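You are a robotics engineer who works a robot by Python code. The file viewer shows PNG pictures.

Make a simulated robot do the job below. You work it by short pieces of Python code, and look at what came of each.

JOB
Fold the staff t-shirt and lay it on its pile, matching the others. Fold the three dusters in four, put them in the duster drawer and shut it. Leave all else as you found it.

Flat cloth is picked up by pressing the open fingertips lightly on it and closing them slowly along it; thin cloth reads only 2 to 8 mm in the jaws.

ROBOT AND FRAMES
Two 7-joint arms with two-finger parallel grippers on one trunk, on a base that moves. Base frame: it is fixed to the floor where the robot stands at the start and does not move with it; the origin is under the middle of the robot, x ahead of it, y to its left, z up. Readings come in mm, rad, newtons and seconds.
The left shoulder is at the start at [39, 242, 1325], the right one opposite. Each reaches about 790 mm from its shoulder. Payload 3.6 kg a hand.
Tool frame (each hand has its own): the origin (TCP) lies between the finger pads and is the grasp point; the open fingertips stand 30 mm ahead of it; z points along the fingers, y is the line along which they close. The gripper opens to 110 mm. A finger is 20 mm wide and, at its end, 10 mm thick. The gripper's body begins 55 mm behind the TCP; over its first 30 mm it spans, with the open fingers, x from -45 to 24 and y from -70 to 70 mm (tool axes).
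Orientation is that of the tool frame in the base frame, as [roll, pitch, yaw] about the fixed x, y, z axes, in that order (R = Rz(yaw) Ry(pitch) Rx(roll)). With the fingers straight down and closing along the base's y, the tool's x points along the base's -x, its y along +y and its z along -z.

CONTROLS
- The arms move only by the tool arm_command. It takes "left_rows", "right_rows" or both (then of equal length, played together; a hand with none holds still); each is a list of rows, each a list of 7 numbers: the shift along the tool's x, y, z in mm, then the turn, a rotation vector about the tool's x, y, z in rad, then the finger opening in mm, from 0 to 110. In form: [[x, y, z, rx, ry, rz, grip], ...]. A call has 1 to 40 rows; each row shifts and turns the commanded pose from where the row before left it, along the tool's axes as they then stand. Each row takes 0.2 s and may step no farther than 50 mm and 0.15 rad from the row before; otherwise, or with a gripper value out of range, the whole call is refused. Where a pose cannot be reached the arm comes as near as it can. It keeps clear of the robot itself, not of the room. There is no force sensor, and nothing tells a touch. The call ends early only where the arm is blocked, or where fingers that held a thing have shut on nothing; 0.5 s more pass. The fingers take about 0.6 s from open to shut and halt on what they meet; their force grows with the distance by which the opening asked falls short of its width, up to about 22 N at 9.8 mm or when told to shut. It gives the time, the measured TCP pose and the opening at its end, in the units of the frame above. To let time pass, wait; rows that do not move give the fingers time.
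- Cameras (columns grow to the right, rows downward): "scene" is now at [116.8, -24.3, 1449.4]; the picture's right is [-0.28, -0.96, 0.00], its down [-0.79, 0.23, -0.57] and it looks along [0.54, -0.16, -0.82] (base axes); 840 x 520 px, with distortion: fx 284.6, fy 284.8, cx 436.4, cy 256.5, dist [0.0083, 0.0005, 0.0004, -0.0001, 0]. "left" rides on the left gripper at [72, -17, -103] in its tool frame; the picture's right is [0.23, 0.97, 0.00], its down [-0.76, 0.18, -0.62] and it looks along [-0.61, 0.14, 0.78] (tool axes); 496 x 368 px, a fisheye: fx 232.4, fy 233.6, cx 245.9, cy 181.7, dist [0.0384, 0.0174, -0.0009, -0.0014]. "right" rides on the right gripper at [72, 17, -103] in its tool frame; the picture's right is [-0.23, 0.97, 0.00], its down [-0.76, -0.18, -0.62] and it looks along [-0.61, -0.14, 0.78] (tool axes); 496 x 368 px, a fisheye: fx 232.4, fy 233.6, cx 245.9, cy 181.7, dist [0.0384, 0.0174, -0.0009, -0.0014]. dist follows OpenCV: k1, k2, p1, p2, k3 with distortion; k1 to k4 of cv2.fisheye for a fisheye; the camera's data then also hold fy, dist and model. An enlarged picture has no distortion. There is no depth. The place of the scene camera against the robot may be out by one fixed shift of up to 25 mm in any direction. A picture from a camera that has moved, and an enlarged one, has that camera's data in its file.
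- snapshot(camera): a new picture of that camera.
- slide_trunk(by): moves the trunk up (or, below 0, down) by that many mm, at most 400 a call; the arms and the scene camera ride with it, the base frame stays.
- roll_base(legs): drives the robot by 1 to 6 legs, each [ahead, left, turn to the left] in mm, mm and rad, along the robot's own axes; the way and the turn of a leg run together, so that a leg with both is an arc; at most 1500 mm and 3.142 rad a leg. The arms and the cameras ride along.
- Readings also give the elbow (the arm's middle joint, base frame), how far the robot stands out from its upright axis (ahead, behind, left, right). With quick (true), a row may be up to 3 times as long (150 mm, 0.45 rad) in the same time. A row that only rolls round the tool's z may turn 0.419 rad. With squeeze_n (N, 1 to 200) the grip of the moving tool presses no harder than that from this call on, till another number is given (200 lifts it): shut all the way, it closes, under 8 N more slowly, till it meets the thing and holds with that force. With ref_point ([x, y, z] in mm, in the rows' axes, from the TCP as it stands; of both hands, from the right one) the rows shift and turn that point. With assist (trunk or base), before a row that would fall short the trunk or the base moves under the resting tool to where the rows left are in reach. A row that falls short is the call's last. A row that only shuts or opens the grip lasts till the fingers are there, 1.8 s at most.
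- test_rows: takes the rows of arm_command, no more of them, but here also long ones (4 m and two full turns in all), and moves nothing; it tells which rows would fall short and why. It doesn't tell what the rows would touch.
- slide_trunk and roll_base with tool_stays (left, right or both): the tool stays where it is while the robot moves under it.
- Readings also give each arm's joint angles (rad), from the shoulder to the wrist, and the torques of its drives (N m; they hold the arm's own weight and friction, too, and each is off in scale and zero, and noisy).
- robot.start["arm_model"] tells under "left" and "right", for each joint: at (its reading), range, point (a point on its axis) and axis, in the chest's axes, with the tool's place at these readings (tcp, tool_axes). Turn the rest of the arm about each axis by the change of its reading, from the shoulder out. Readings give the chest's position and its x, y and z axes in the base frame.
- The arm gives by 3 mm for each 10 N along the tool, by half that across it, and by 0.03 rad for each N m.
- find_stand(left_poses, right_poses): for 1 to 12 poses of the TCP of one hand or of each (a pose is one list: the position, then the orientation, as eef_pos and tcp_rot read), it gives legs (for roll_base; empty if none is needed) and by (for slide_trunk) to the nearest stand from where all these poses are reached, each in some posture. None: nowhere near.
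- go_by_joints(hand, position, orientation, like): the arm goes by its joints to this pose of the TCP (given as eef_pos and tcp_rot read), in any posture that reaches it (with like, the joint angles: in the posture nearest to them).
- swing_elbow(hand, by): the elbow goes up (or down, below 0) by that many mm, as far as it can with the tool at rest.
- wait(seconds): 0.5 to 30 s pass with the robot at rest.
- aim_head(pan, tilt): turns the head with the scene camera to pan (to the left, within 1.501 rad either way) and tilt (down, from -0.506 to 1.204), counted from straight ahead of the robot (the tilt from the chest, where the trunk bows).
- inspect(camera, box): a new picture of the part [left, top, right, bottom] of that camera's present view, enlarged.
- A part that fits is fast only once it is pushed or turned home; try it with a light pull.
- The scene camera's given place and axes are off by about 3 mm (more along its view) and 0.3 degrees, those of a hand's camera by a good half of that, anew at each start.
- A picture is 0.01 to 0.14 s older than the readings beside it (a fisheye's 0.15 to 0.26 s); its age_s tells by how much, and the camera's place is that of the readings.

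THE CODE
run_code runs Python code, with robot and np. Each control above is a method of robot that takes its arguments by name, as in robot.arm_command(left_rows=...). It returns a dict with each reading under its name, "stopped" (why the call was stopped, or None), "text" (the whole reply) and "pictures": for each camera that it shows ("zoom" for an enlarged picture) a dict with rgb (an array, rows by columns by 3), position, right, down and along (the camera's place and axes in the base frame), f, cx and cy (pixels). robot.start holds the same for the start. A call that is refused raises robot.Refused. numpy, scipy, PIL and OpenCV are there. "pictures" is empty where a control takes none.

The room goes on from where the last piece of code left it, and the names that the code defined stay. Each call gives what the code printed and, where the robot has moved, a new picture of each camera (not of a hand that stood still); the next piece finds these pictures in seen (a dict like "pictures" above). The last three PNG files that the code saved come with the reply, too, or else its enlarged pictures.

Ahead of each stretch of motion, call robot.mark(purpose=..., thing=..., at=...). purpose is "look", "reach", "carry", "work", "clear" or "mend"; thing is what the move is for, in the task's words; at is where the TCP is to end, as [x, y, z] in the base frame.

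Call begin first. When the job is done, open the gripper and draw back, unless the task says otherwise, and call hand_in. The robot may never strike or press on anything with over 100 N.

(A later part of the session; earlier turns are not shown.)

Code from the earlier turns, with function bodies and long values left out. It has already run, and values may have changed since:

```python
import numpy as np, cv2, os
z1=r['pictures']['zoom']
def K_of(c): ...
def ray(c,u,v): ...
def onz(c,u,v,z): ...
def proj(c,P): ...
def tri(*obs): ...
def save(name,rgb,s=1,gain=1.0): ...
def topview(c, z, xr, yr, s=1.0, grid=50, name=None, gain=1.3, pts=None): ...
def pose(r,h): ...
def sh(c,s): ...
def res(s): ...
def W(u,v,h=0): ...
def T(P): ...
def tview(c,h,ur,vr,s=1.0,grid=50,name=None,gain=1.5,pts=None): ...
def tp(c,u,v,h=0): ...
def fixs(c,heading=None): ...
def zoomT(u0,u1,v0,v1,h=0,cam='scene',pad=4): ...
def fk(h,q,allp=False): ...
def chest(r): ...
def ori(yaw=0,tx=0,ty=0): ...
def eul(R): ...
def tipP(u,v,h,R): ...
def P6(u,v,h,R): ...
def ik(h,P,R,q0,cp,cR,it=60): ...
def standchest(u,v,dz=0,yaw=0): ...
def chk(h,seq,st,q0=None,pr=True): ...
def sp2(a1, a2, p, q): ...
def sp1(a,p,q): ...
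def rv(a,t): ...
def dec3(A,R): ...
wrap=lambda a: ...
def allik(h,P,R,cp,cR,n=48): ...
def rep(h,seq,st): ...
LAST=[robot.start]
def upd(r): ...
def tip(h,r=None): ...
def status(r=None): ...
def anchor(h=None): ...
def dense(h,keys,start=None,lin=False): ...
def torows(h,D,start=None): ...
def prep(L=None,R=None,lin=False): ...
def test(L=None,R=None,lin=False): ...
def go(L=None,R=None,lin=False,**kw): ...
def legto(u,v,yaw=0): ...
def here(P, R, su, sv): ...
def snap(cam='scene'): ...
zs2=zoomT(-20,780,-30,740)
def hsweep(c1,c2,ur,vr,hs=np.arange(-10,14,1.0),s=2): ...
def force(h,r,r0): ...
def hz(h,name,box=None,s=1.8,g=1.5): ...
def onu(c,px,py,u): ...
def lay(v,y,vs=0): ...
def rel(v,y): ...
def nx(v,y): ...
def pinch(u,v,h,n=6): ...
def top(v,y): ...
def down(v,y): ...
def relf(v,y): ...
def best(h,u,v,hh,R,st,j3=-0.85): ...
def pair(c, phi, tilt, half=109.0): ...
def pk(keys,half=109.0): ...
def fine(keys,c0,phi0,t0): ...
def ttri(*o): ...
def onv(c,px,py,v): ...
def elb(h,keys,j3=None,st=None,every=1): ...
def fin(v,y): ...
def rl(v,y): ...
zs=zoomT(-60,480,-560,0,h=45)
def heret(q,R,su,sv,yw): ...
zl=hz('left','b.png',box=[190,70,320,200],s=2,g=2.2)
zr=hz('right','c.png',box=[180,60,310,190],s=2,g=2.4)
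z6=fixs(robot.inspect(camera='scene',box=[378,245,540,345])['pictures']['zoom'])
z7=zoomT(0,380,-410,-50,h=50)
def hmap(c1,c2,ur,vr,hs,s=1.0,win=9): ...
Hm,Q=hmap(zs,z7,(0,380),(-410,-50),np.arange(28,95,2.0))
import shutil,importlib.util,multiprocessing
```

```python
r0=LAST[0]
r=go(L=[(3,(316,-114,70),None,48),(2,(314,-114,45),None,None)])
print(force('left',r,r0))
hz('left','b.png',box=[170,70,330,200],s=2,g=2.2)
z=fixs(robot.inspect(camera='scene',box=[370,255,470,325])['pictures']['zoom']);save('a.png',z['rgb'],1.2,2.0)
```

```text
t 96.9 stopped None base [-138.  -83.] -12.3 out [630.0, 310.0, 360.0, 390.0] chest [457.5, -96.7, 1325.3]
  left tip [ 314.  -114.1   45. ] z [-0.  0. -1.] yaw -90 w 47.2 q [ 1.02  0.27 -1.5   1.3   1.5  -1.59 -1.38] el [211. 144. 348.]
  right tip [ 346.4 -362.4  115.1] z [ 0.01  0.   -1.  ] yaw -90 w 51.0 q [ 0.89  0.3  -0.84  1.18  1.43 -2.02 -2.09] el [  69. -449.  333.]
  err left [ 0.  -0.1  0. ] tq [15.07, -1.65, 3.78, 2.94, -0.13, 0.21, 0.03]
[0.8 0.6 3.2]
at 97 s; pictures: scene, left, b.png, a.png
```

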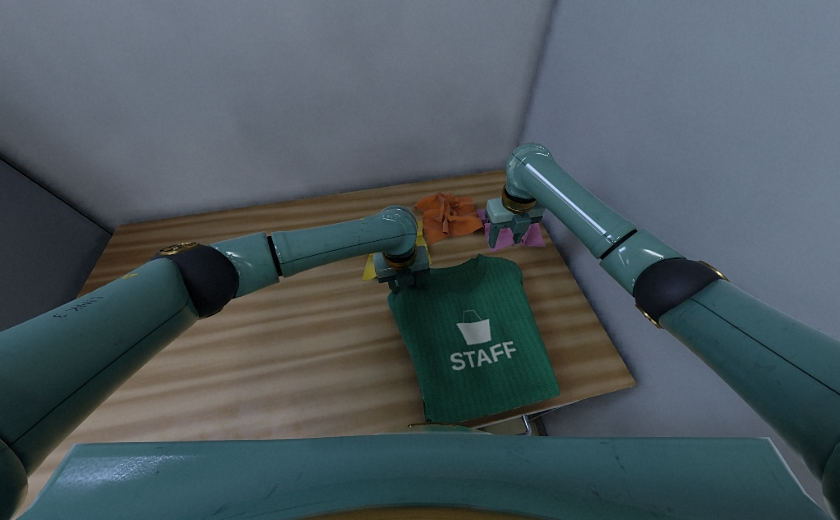

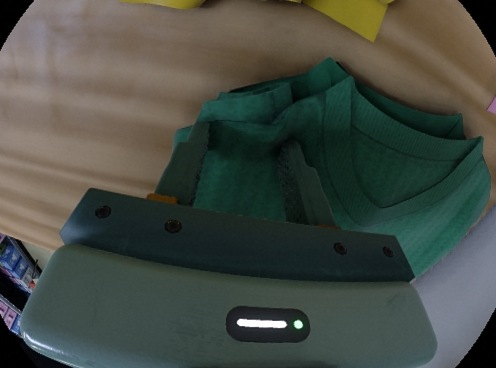

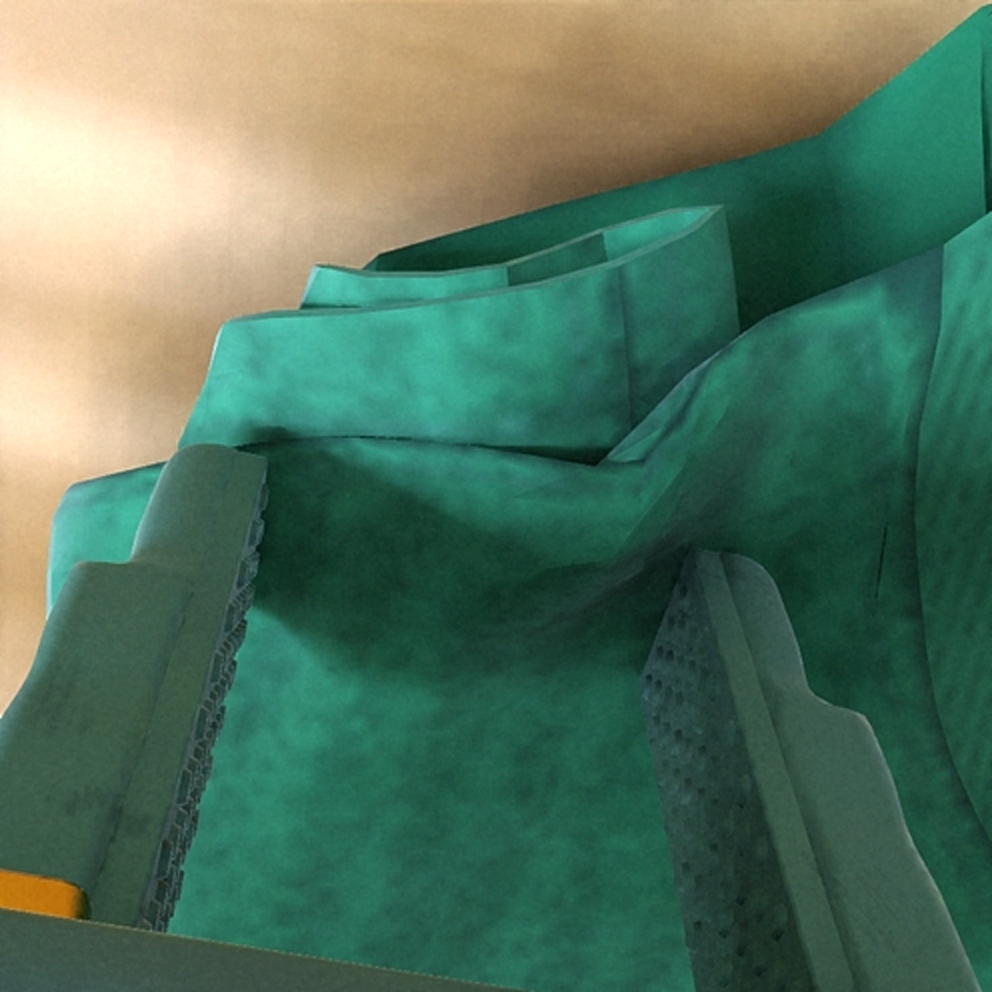

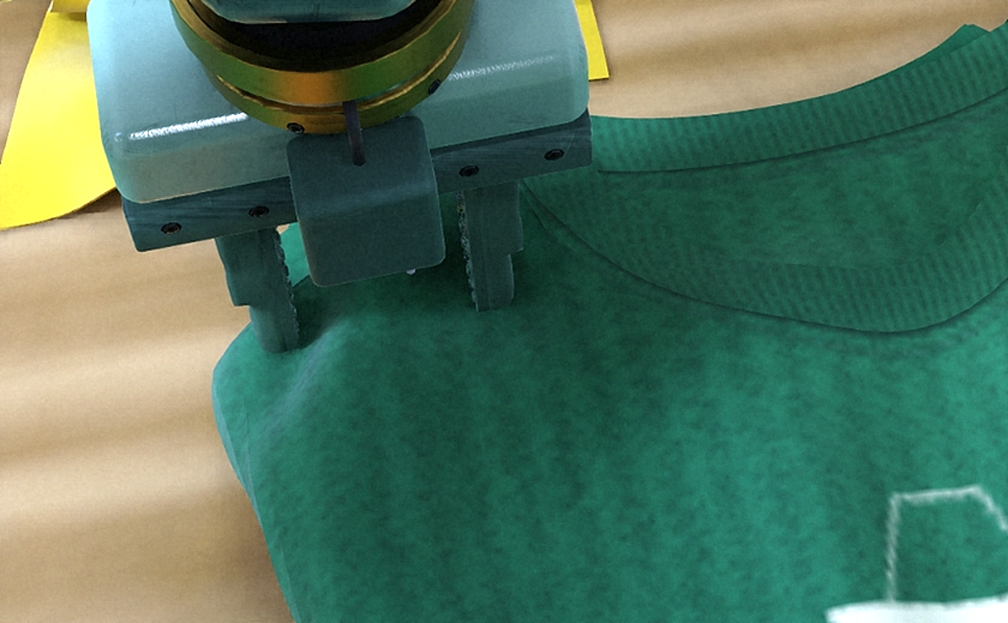

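```python
r=go(L=[(3,(314,-116,42),None,14),(1,(314,-116,43),None,0)])
hz('left','c.png',box=[170,70,330,200],s=1.5,g=2.2)
r=go(L=[(3,(300,-118,95),None,None)])
hz('left','b.png',box=[150,40,350,200],s=2,g=2.2)
z=fixs(robot.inspect(camera='scene',box=[350,230,550,360])['pictures']['zoom']);save('a.png',z['rgb'],1.3,2.0)
```

```text
t 98.7 stopped None base [-138.  -83.] -12.3 out [630.0, 310.0, 360.0, 390.0] chest [457.0, -96.6, 1325.3]
  left tip [ 314.2 -116.8   44. ] z [-0. -0. -1.] yaw -90 w 8.4 q [ 1.01  0.26 -1.49  1.28  1.49 -1.58 -1.4 ] el [211. 141. 348.]
  right tip [ 346.  -362.3  115.2] z [ 0.01  0.   -1.  ] yaw -90 w 51.0 q [ 0.89  0.3  -0.84  1.18  1.43 -2.02 -2.09] el [  69. -448.  333.]
  err left [ 0.3 -0.7  1. ] tq [14.45, -1.49, 3.42, 1.93, -0.23, 0.24, 0.01]
t 100.1 stopped None base [-138.  -83.] -12.3 out [630.0, 310.0, 380.0, 390.0] chest [457.5, -96.7, 1325.3]
  left tip [ 300.4 -118.4   94.9] z [ 0. -0. -1.] yaw -90 w 8.0 q [ 1.09  0.32 -1.5   1.48  1.6  -1.72 -1.22] el [224. 156. 369.]
  right tip [ 346.3 -362.3  115.1] z [ 0.  0. -1.] yaw -90 w 51.0 q [ 0.89  0.3  -0.84  1.18  1.43 -2.02 -2.09] el [  69. -449.  333.]
  err left [ 0.4 -0.3 -0.1] tq [16.31, -2.16, 4.45, 2.43, -0.02, 0.07, -0.01]
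at 100 s; pictures: scene, left, c.png, b.png, a.png
```

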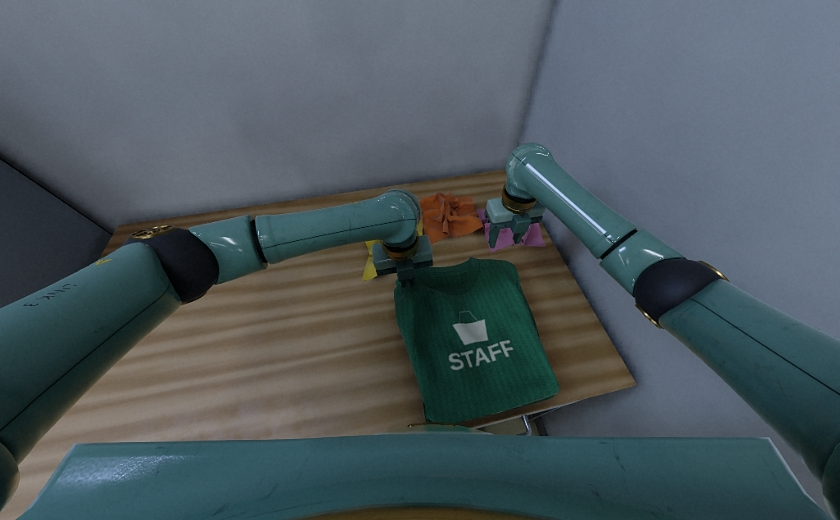

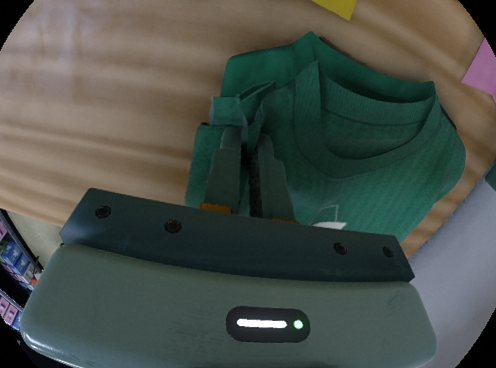

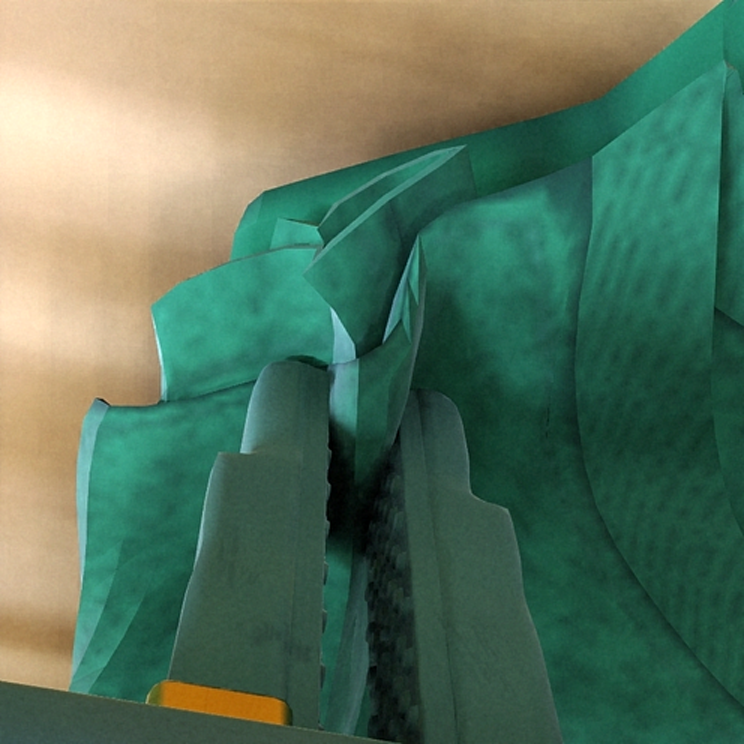

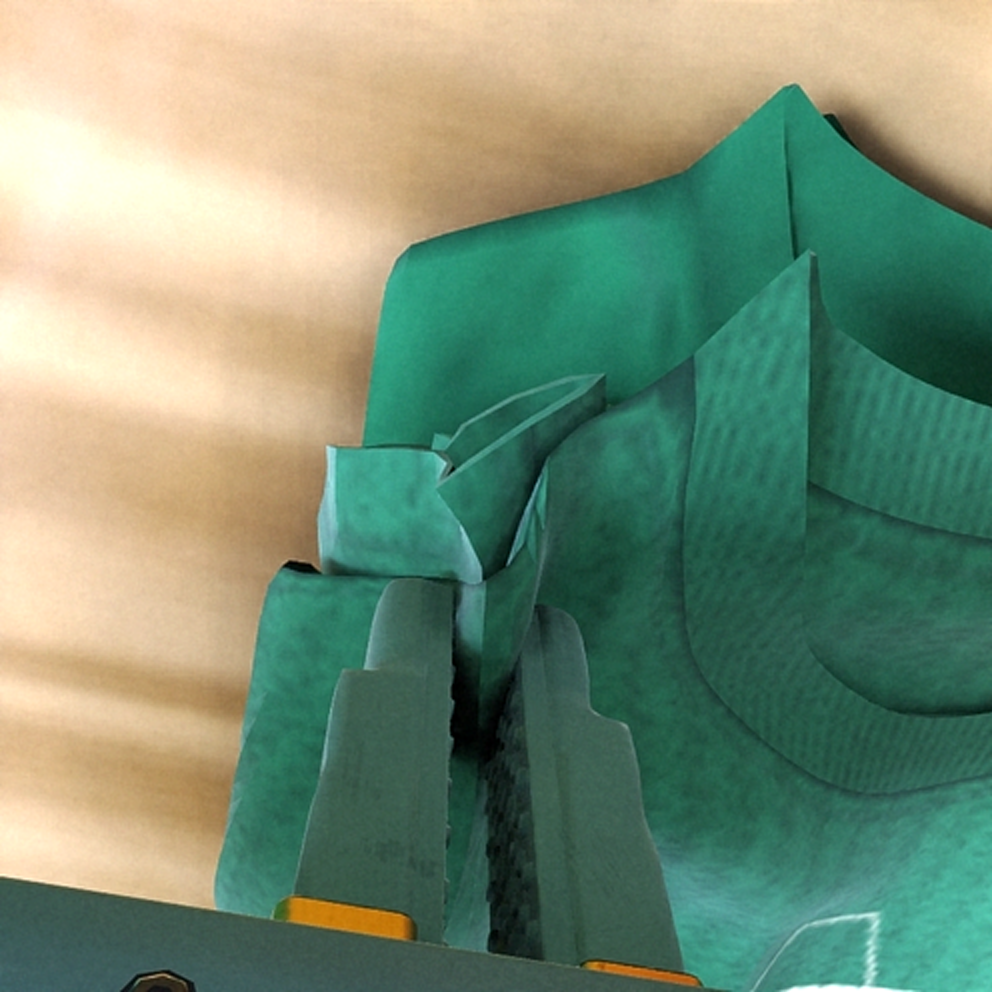

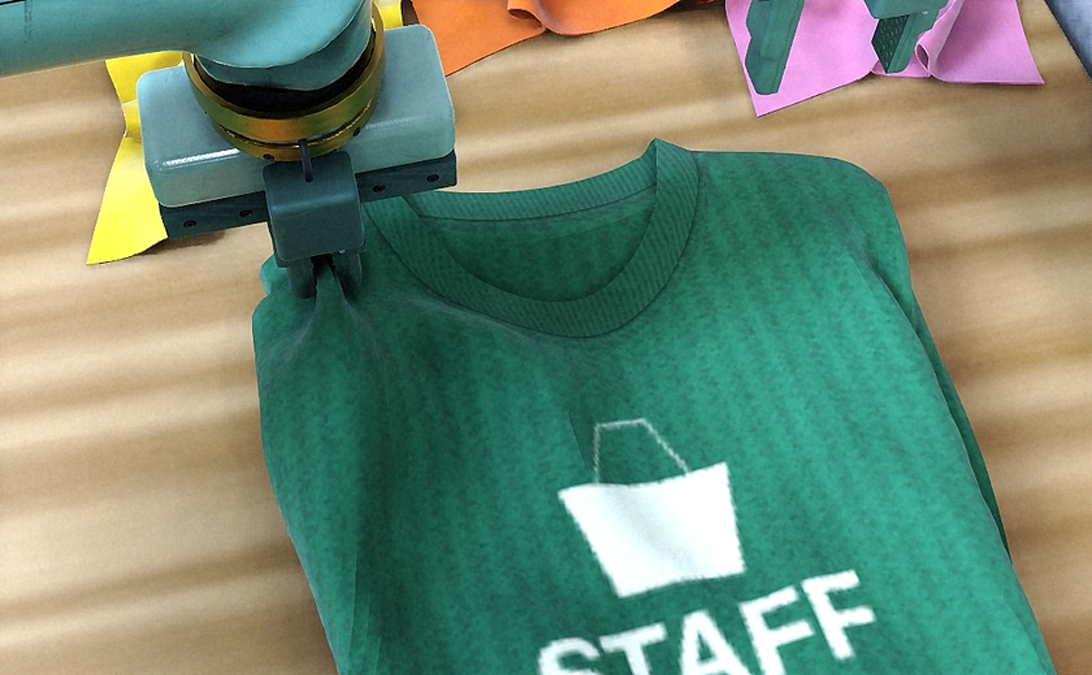

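```python
Lk=[(4,(306,-150,92),ori(270,0,-30),None),(4,(311,-166,66),ori(270,0,-56),None),(2,(313,-152,50),ori(270,0,-58),None),(3,(314,-124,44),ori(270,0,-55),None)]
t=test(L=Lk)
if 'every row' in t['text']:
    r0=LAST[0];r=go(L=Lk)
    hz('left','b.png',box=[150,40,350,200],s=2,g=2.2)
    z=fixs(robot.inspect(camera='scene',box=[350,230,550,360])['pictures']['zoom']);save('a.png',z['rgb'],1.3,2.0)
    hz('right','c.png',box=[10,70,190,260],s=1.8,g=2.4)
```

```text
13 rows: every row is in reach
t 103.3 stopped None base [-138.  -83.] -12.3 out [630.0, 310.0, 450.0, 390.0] chest [456.0, -97.7, 1325.4]
  left tip [ 314.8 -130.3   51.7] z [ 0.01 -0.84 -0.55] yaw -89 w 6.6 q [ 0.52  0.51 -0.96  1.31  1.95 -0.82 -2.7 ] el [120. 241. 278.]
  right tip [ 345.  -362.8  115.3] z [ 0.01  0.   -1.  ] yaw -90 w 51.0 q [ 0.89  0.3  -0.84  1.18  1.43 -2.02 -2.09] el [  68. -449.  333.]
  err left [ 0.6 -5.8  6.9] tq [3.2, 14.28, 0.65, -3.2, -2.39, -0.67, -0.16]
at 103 s; pictures: scene, left, b.png, a.png, c.png
```

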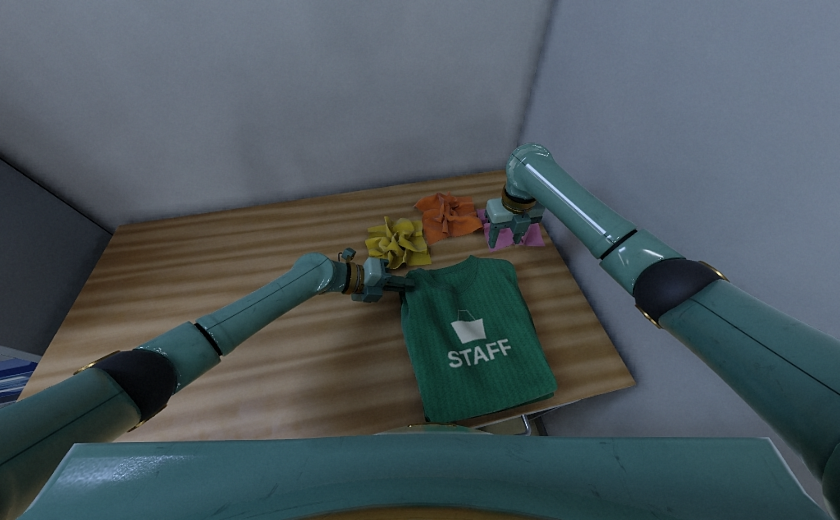

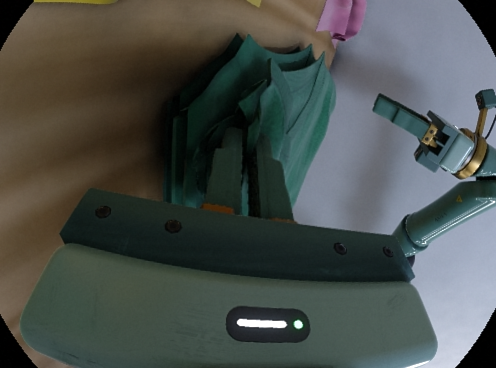

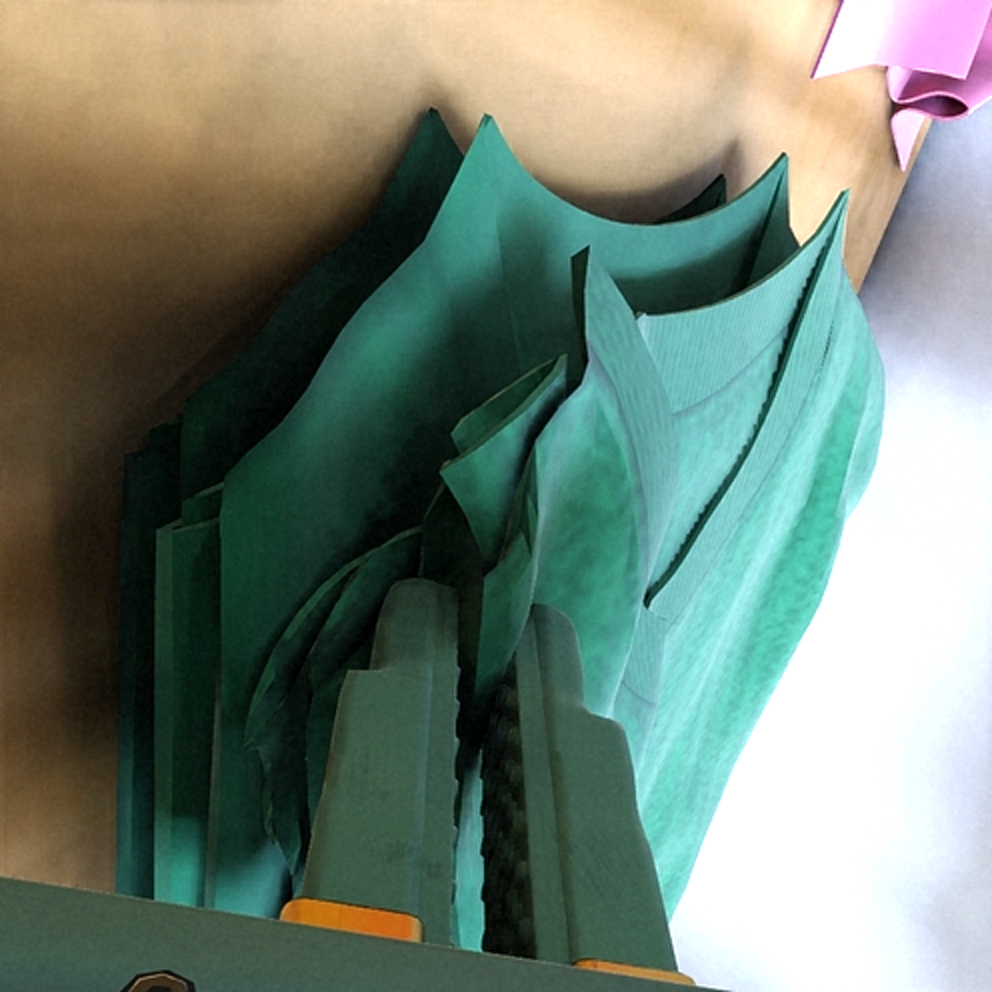

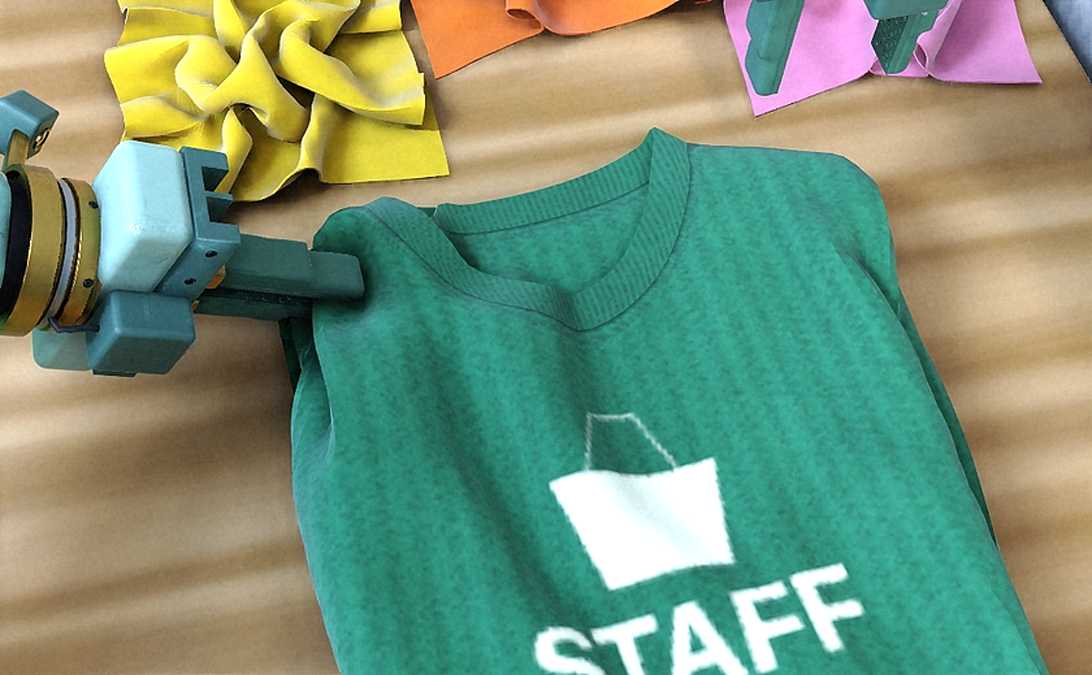

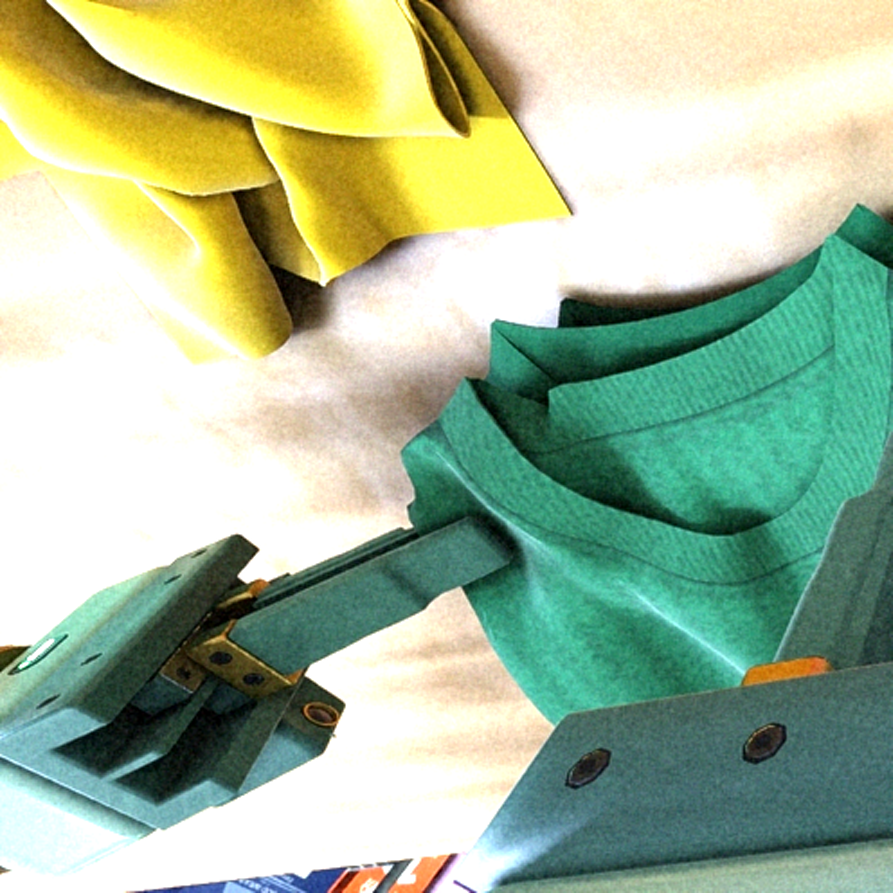

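```python
Lk=[(2,(314,-130,57),None,None),(2,(314,-127,63),None,24),(3,(316,-92,88),ori(270,0,-52),28),(3,(325,-75,125),ori(270,0,-30),40)]
r=go(L=Lk)
z7=zoomT(0,400,-420,-40,h=50);tview(z7,52,(-20,420),(-460,0),s=2,name='a.png',gain=1.8)
hz('left','b.png',box=[150,20,400,220],s=2,g=2.2);hz('right','c.png',box=[20,60,320,250],s=1.8,g=2.4);
```

```text
t 105.8 stopped None base [-138.  -83.] -12.3 out [630.0, 310.0, 500.0, 390.0] chest [457.7, -97.1, 1324.8]
  left tip [325.7 -75.  124.5] z [-0.   -0.5  -0.87] yaw -90 w 39.8 q [ 0.89  0.72 -1.24  1.7   1.6  -1.18 -1.78] el [181. 282. 360.]
  right tip [ 346.  -362.3  115.3] z [ 0.  0. -1.] yaw -90 w 51.0 q [ 0.89  0.3  -0.84  1.18  1.43 -2.03 -2.09] el [  69. -449.  332.]
  err left [ 0.7 -0.1 -0.5] tq [13.74, 2.16, 4.72, 2.97, 0.22, 0.4, -0.02]
at 106 s; pictures: scene, left, a.png, b.png, c.png
```

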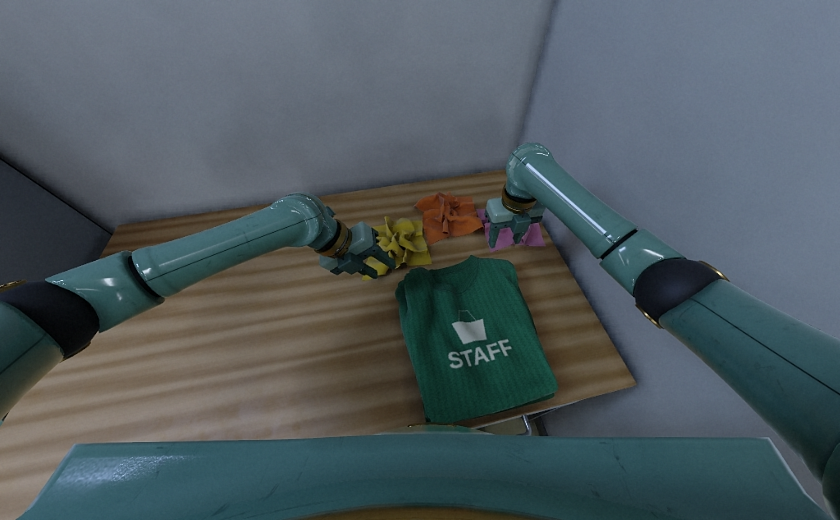

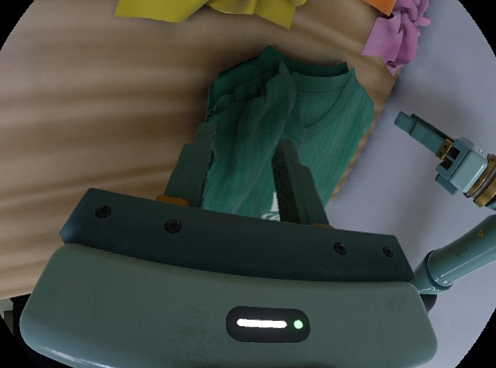

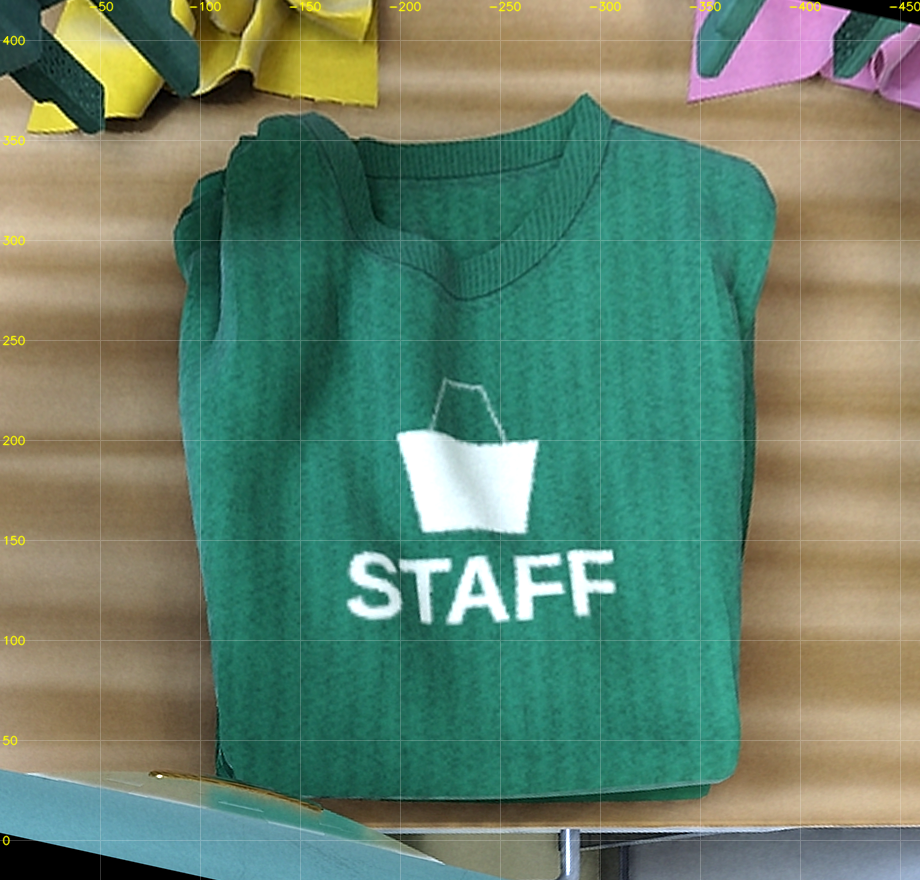

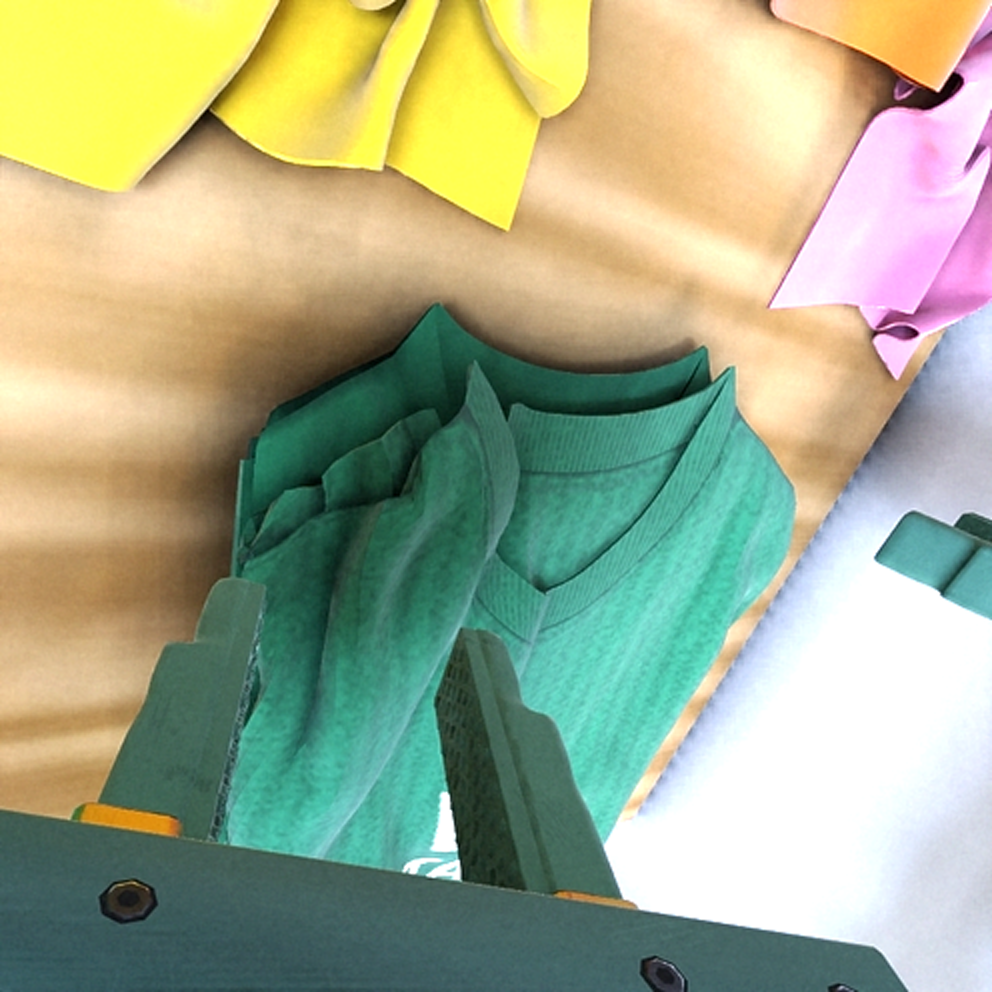

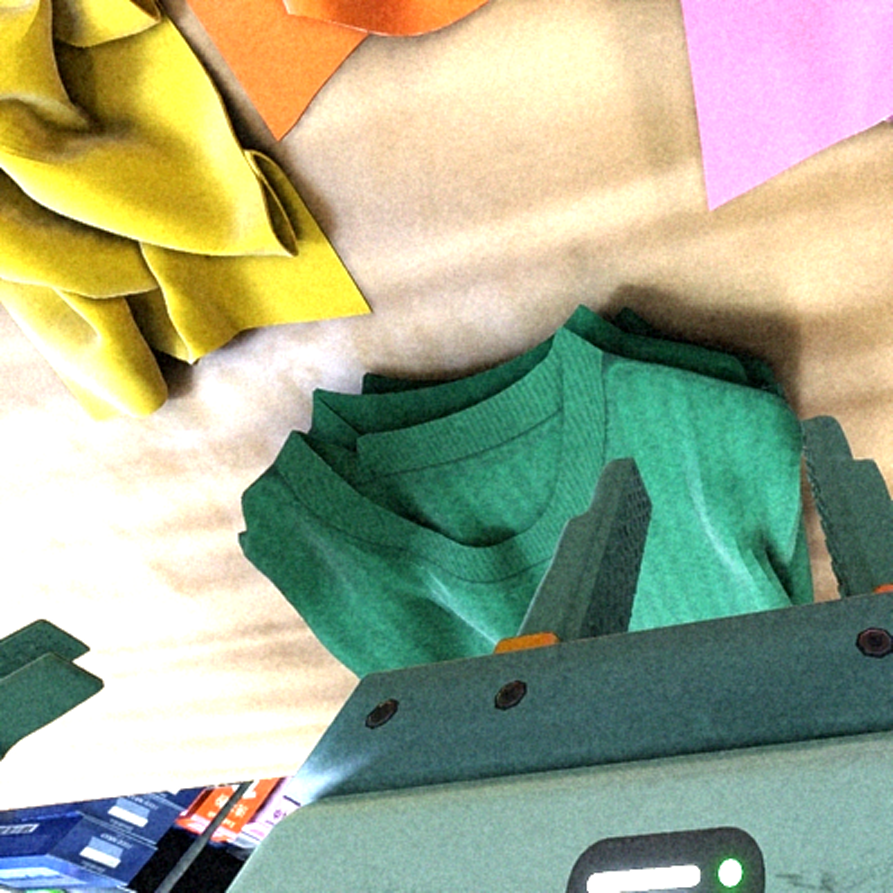

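```python
zl=robot.inspect(camera='left',box=[200,40,380,220])['pictures']['zoom'];zr=robot.inspect(camera='right',box=[40,80,220,240])['pictures']['zoom']
z8=zoomT(150,390,-260,-70,h=60)
def ph(Hm,Q,ur,vr,st=15,th=0.4):
    vs=range(vr[1]-5,vr[0],-st);print('     ',' '.join(f'{v:5d}' for v in vs))
    for u in range(ur[1]-5,ur[0],-st): print(f'{u:4d} ',' '.join((f'{Hm[ur[1]-u,vr[1]-v]:5.0f}' if Q[ur[1]-u,vr[1]-v]>th else '    .') for v in vs))
for c in(zl,zr):
    Hm,Q=hmap(z8,c,(180,380),(-260,-80),np.arange(28,105,1.5),win=6);ph(Hm,Q,(180,380),(-260,-80),th=0.35)
save('a.png',z8['rgb'],1.3,2);save('b.png',zl['rgb'],2,2.2);save('c.png',zr['rgb'],2,2.2)
```

```text
-85  -100  -115  -130  -145  -160  -175  -190  -205  -220  -235  -250
 375    100    97    73    28    40    42    42   104    46    56    52    46
 360     64    60    54    70     .    92    56    32    32    32    31    31
 345     64     .   102     .     .     .    50    58    56    55    54     .
 330      .     .    85     .    66    34    52    52     .     .     .     .
 315      .     .    61    64    64    36    34    60    60    49    37    72
 300     76    64    66    28    64    62    61    58    58    80    72    43
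 285     90    68    68    28    82    68     .    38    98    91    97    30
 270     91    73    70    28    70    68    28    98     .     .     .    46
 255     56    67    74    92    36    70    48    36     .     .     .    43
 240     54    66    76    76    60    96    49    36     .    52    84    85
 225     52    54    90    31     .     .    37    36     .     .     .     .
 210     50    50    43    43     .    64    46     .     .     .     .     .
 195     49    46    58     .     .     .    49    34    34     .     .     .
        -85  -100  -115  -130  -145  -160  -175  -190  -205  -220  -235  -250
 375     28    28    62    76    50    91    50    46    94    58    60    78
 360     80    55    58    62    78    68     .    32    32    32    76    76
 345     90    34    82    84    96    38     .     .    56    58    60    61
 330     94    64    56    58    46    64    54    44    86    42    43    37
 315     97   100    61    61     .    64    80    48     .    38    38    50
 300     50    50    36    38    85    64    60    31    56    56     .    52
 285     68     .    38    37    46    50     .    58     .    92    49     .
 270    103     .    28    62    70    61    49    60     .    92    50     .
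 255     28    28    79    85    70    52    52    50    78     .    86     .
 240     86    67    79     .    70    52    50    38     .     .     .     .
 225     58     .     .     .    43    48    49     .     .     .     .     .
 210      .    42     .     .    40    28     .     .    40     .    44     .
 195      .     .     .     .     .     .     .     .     .     .    43    43
at 106 s; pictures: a.png, b.png, c.png
```

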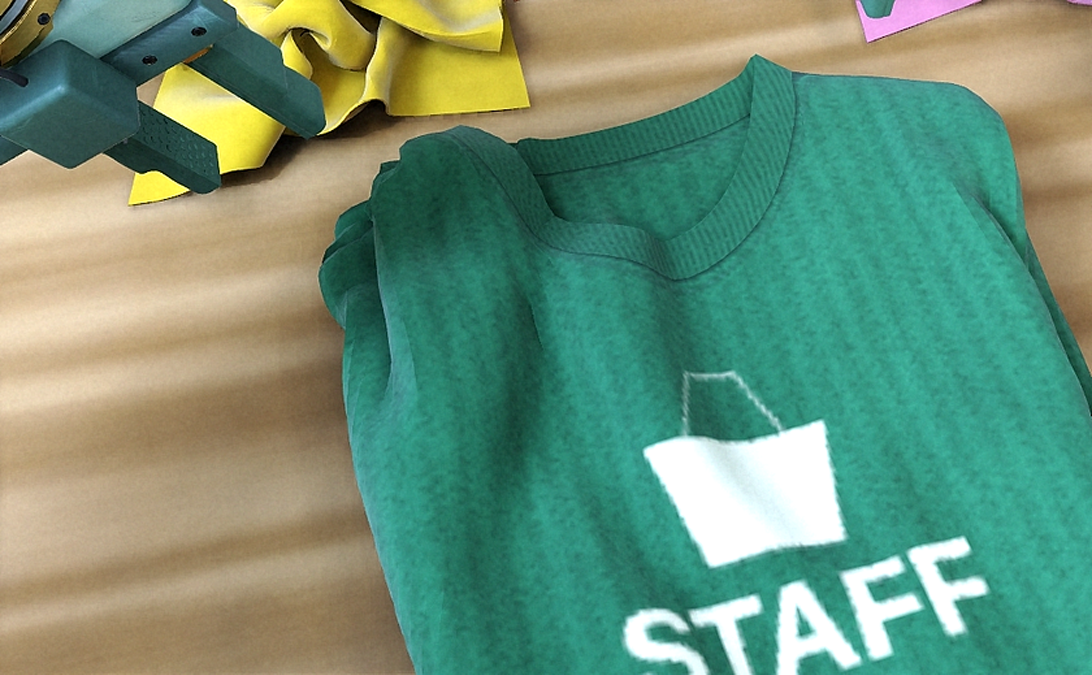

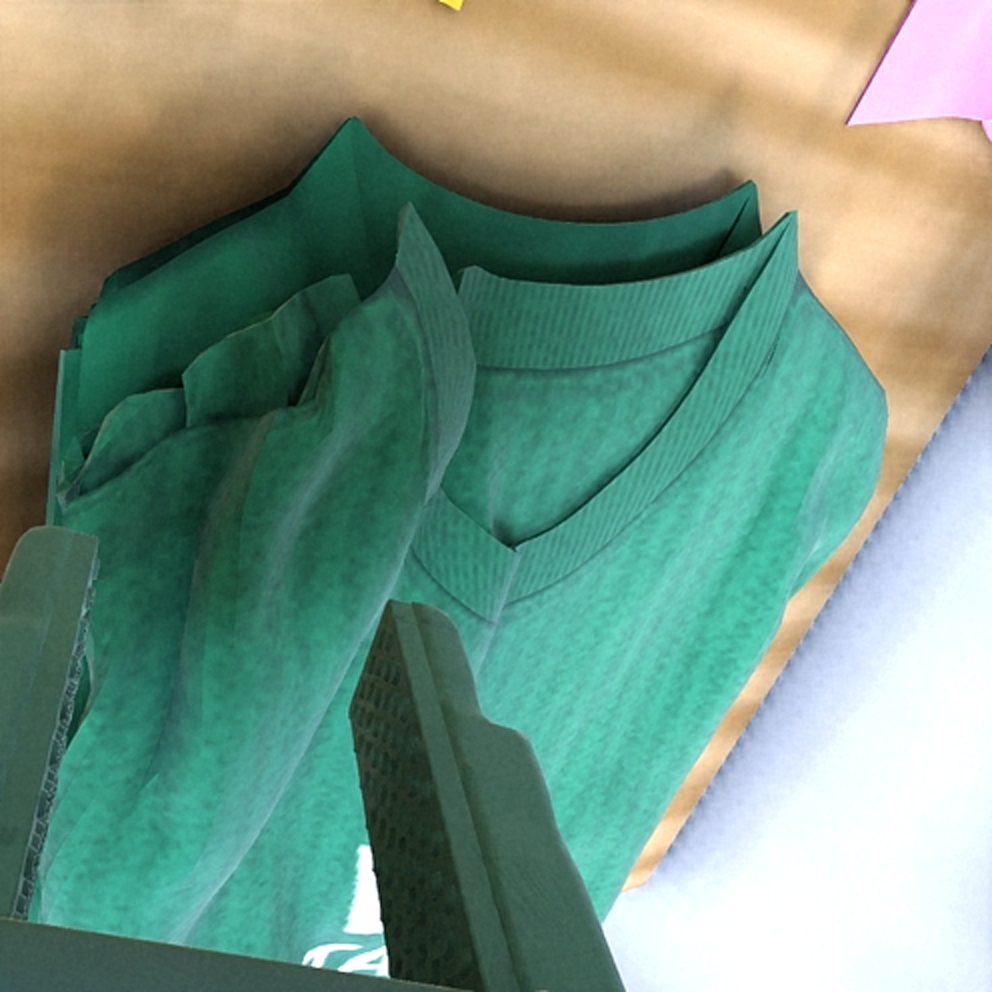

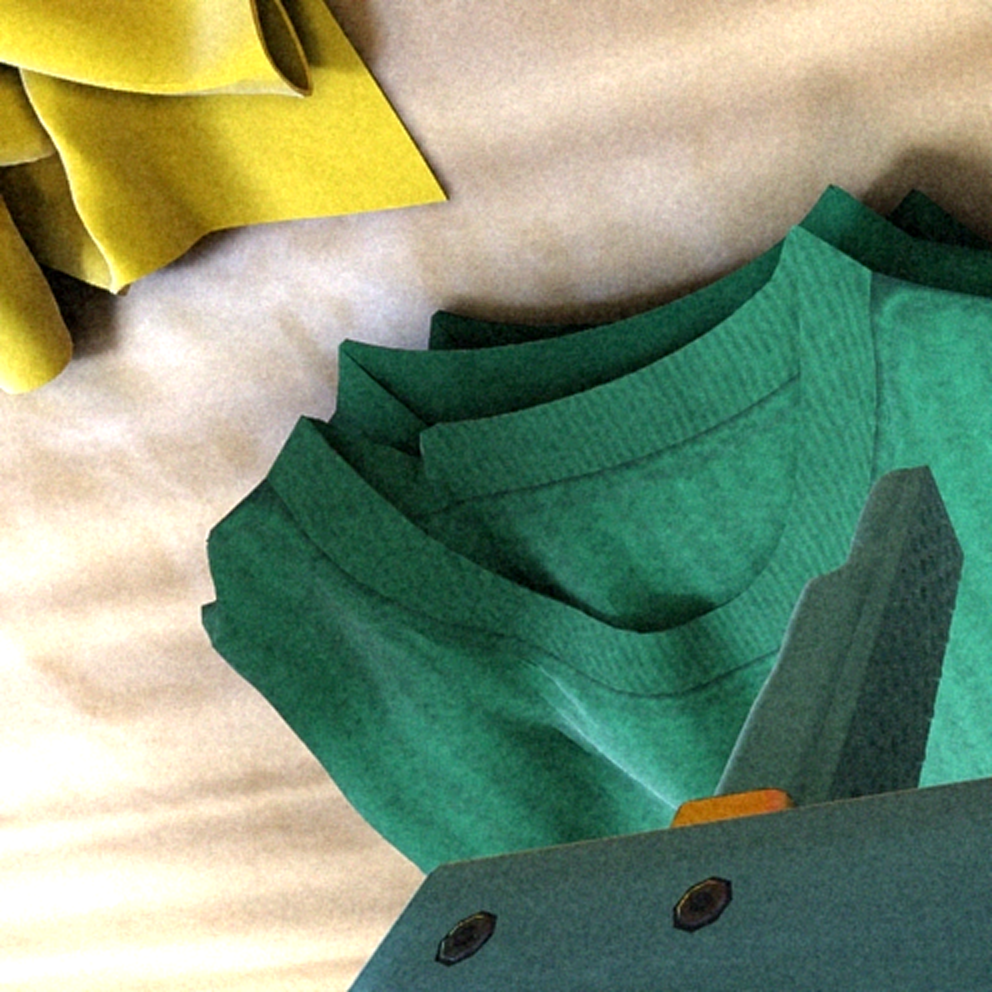

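```python
zd1=zoomT(340,740,-550,10,h=10)
save('a.png',zd1['rgb'],1.6,1.6)
tview(zs2 if False else fixs(z1,0.0),3,(320,760),(-570,30),s=2,name='b.png',gain=1.6)
tview(zd1,3,(320,760),(-570,30),s=2,name='c.png',gain=1.6);
```

```text
at 106 s; pictures: a.png, b.png, c.png
```

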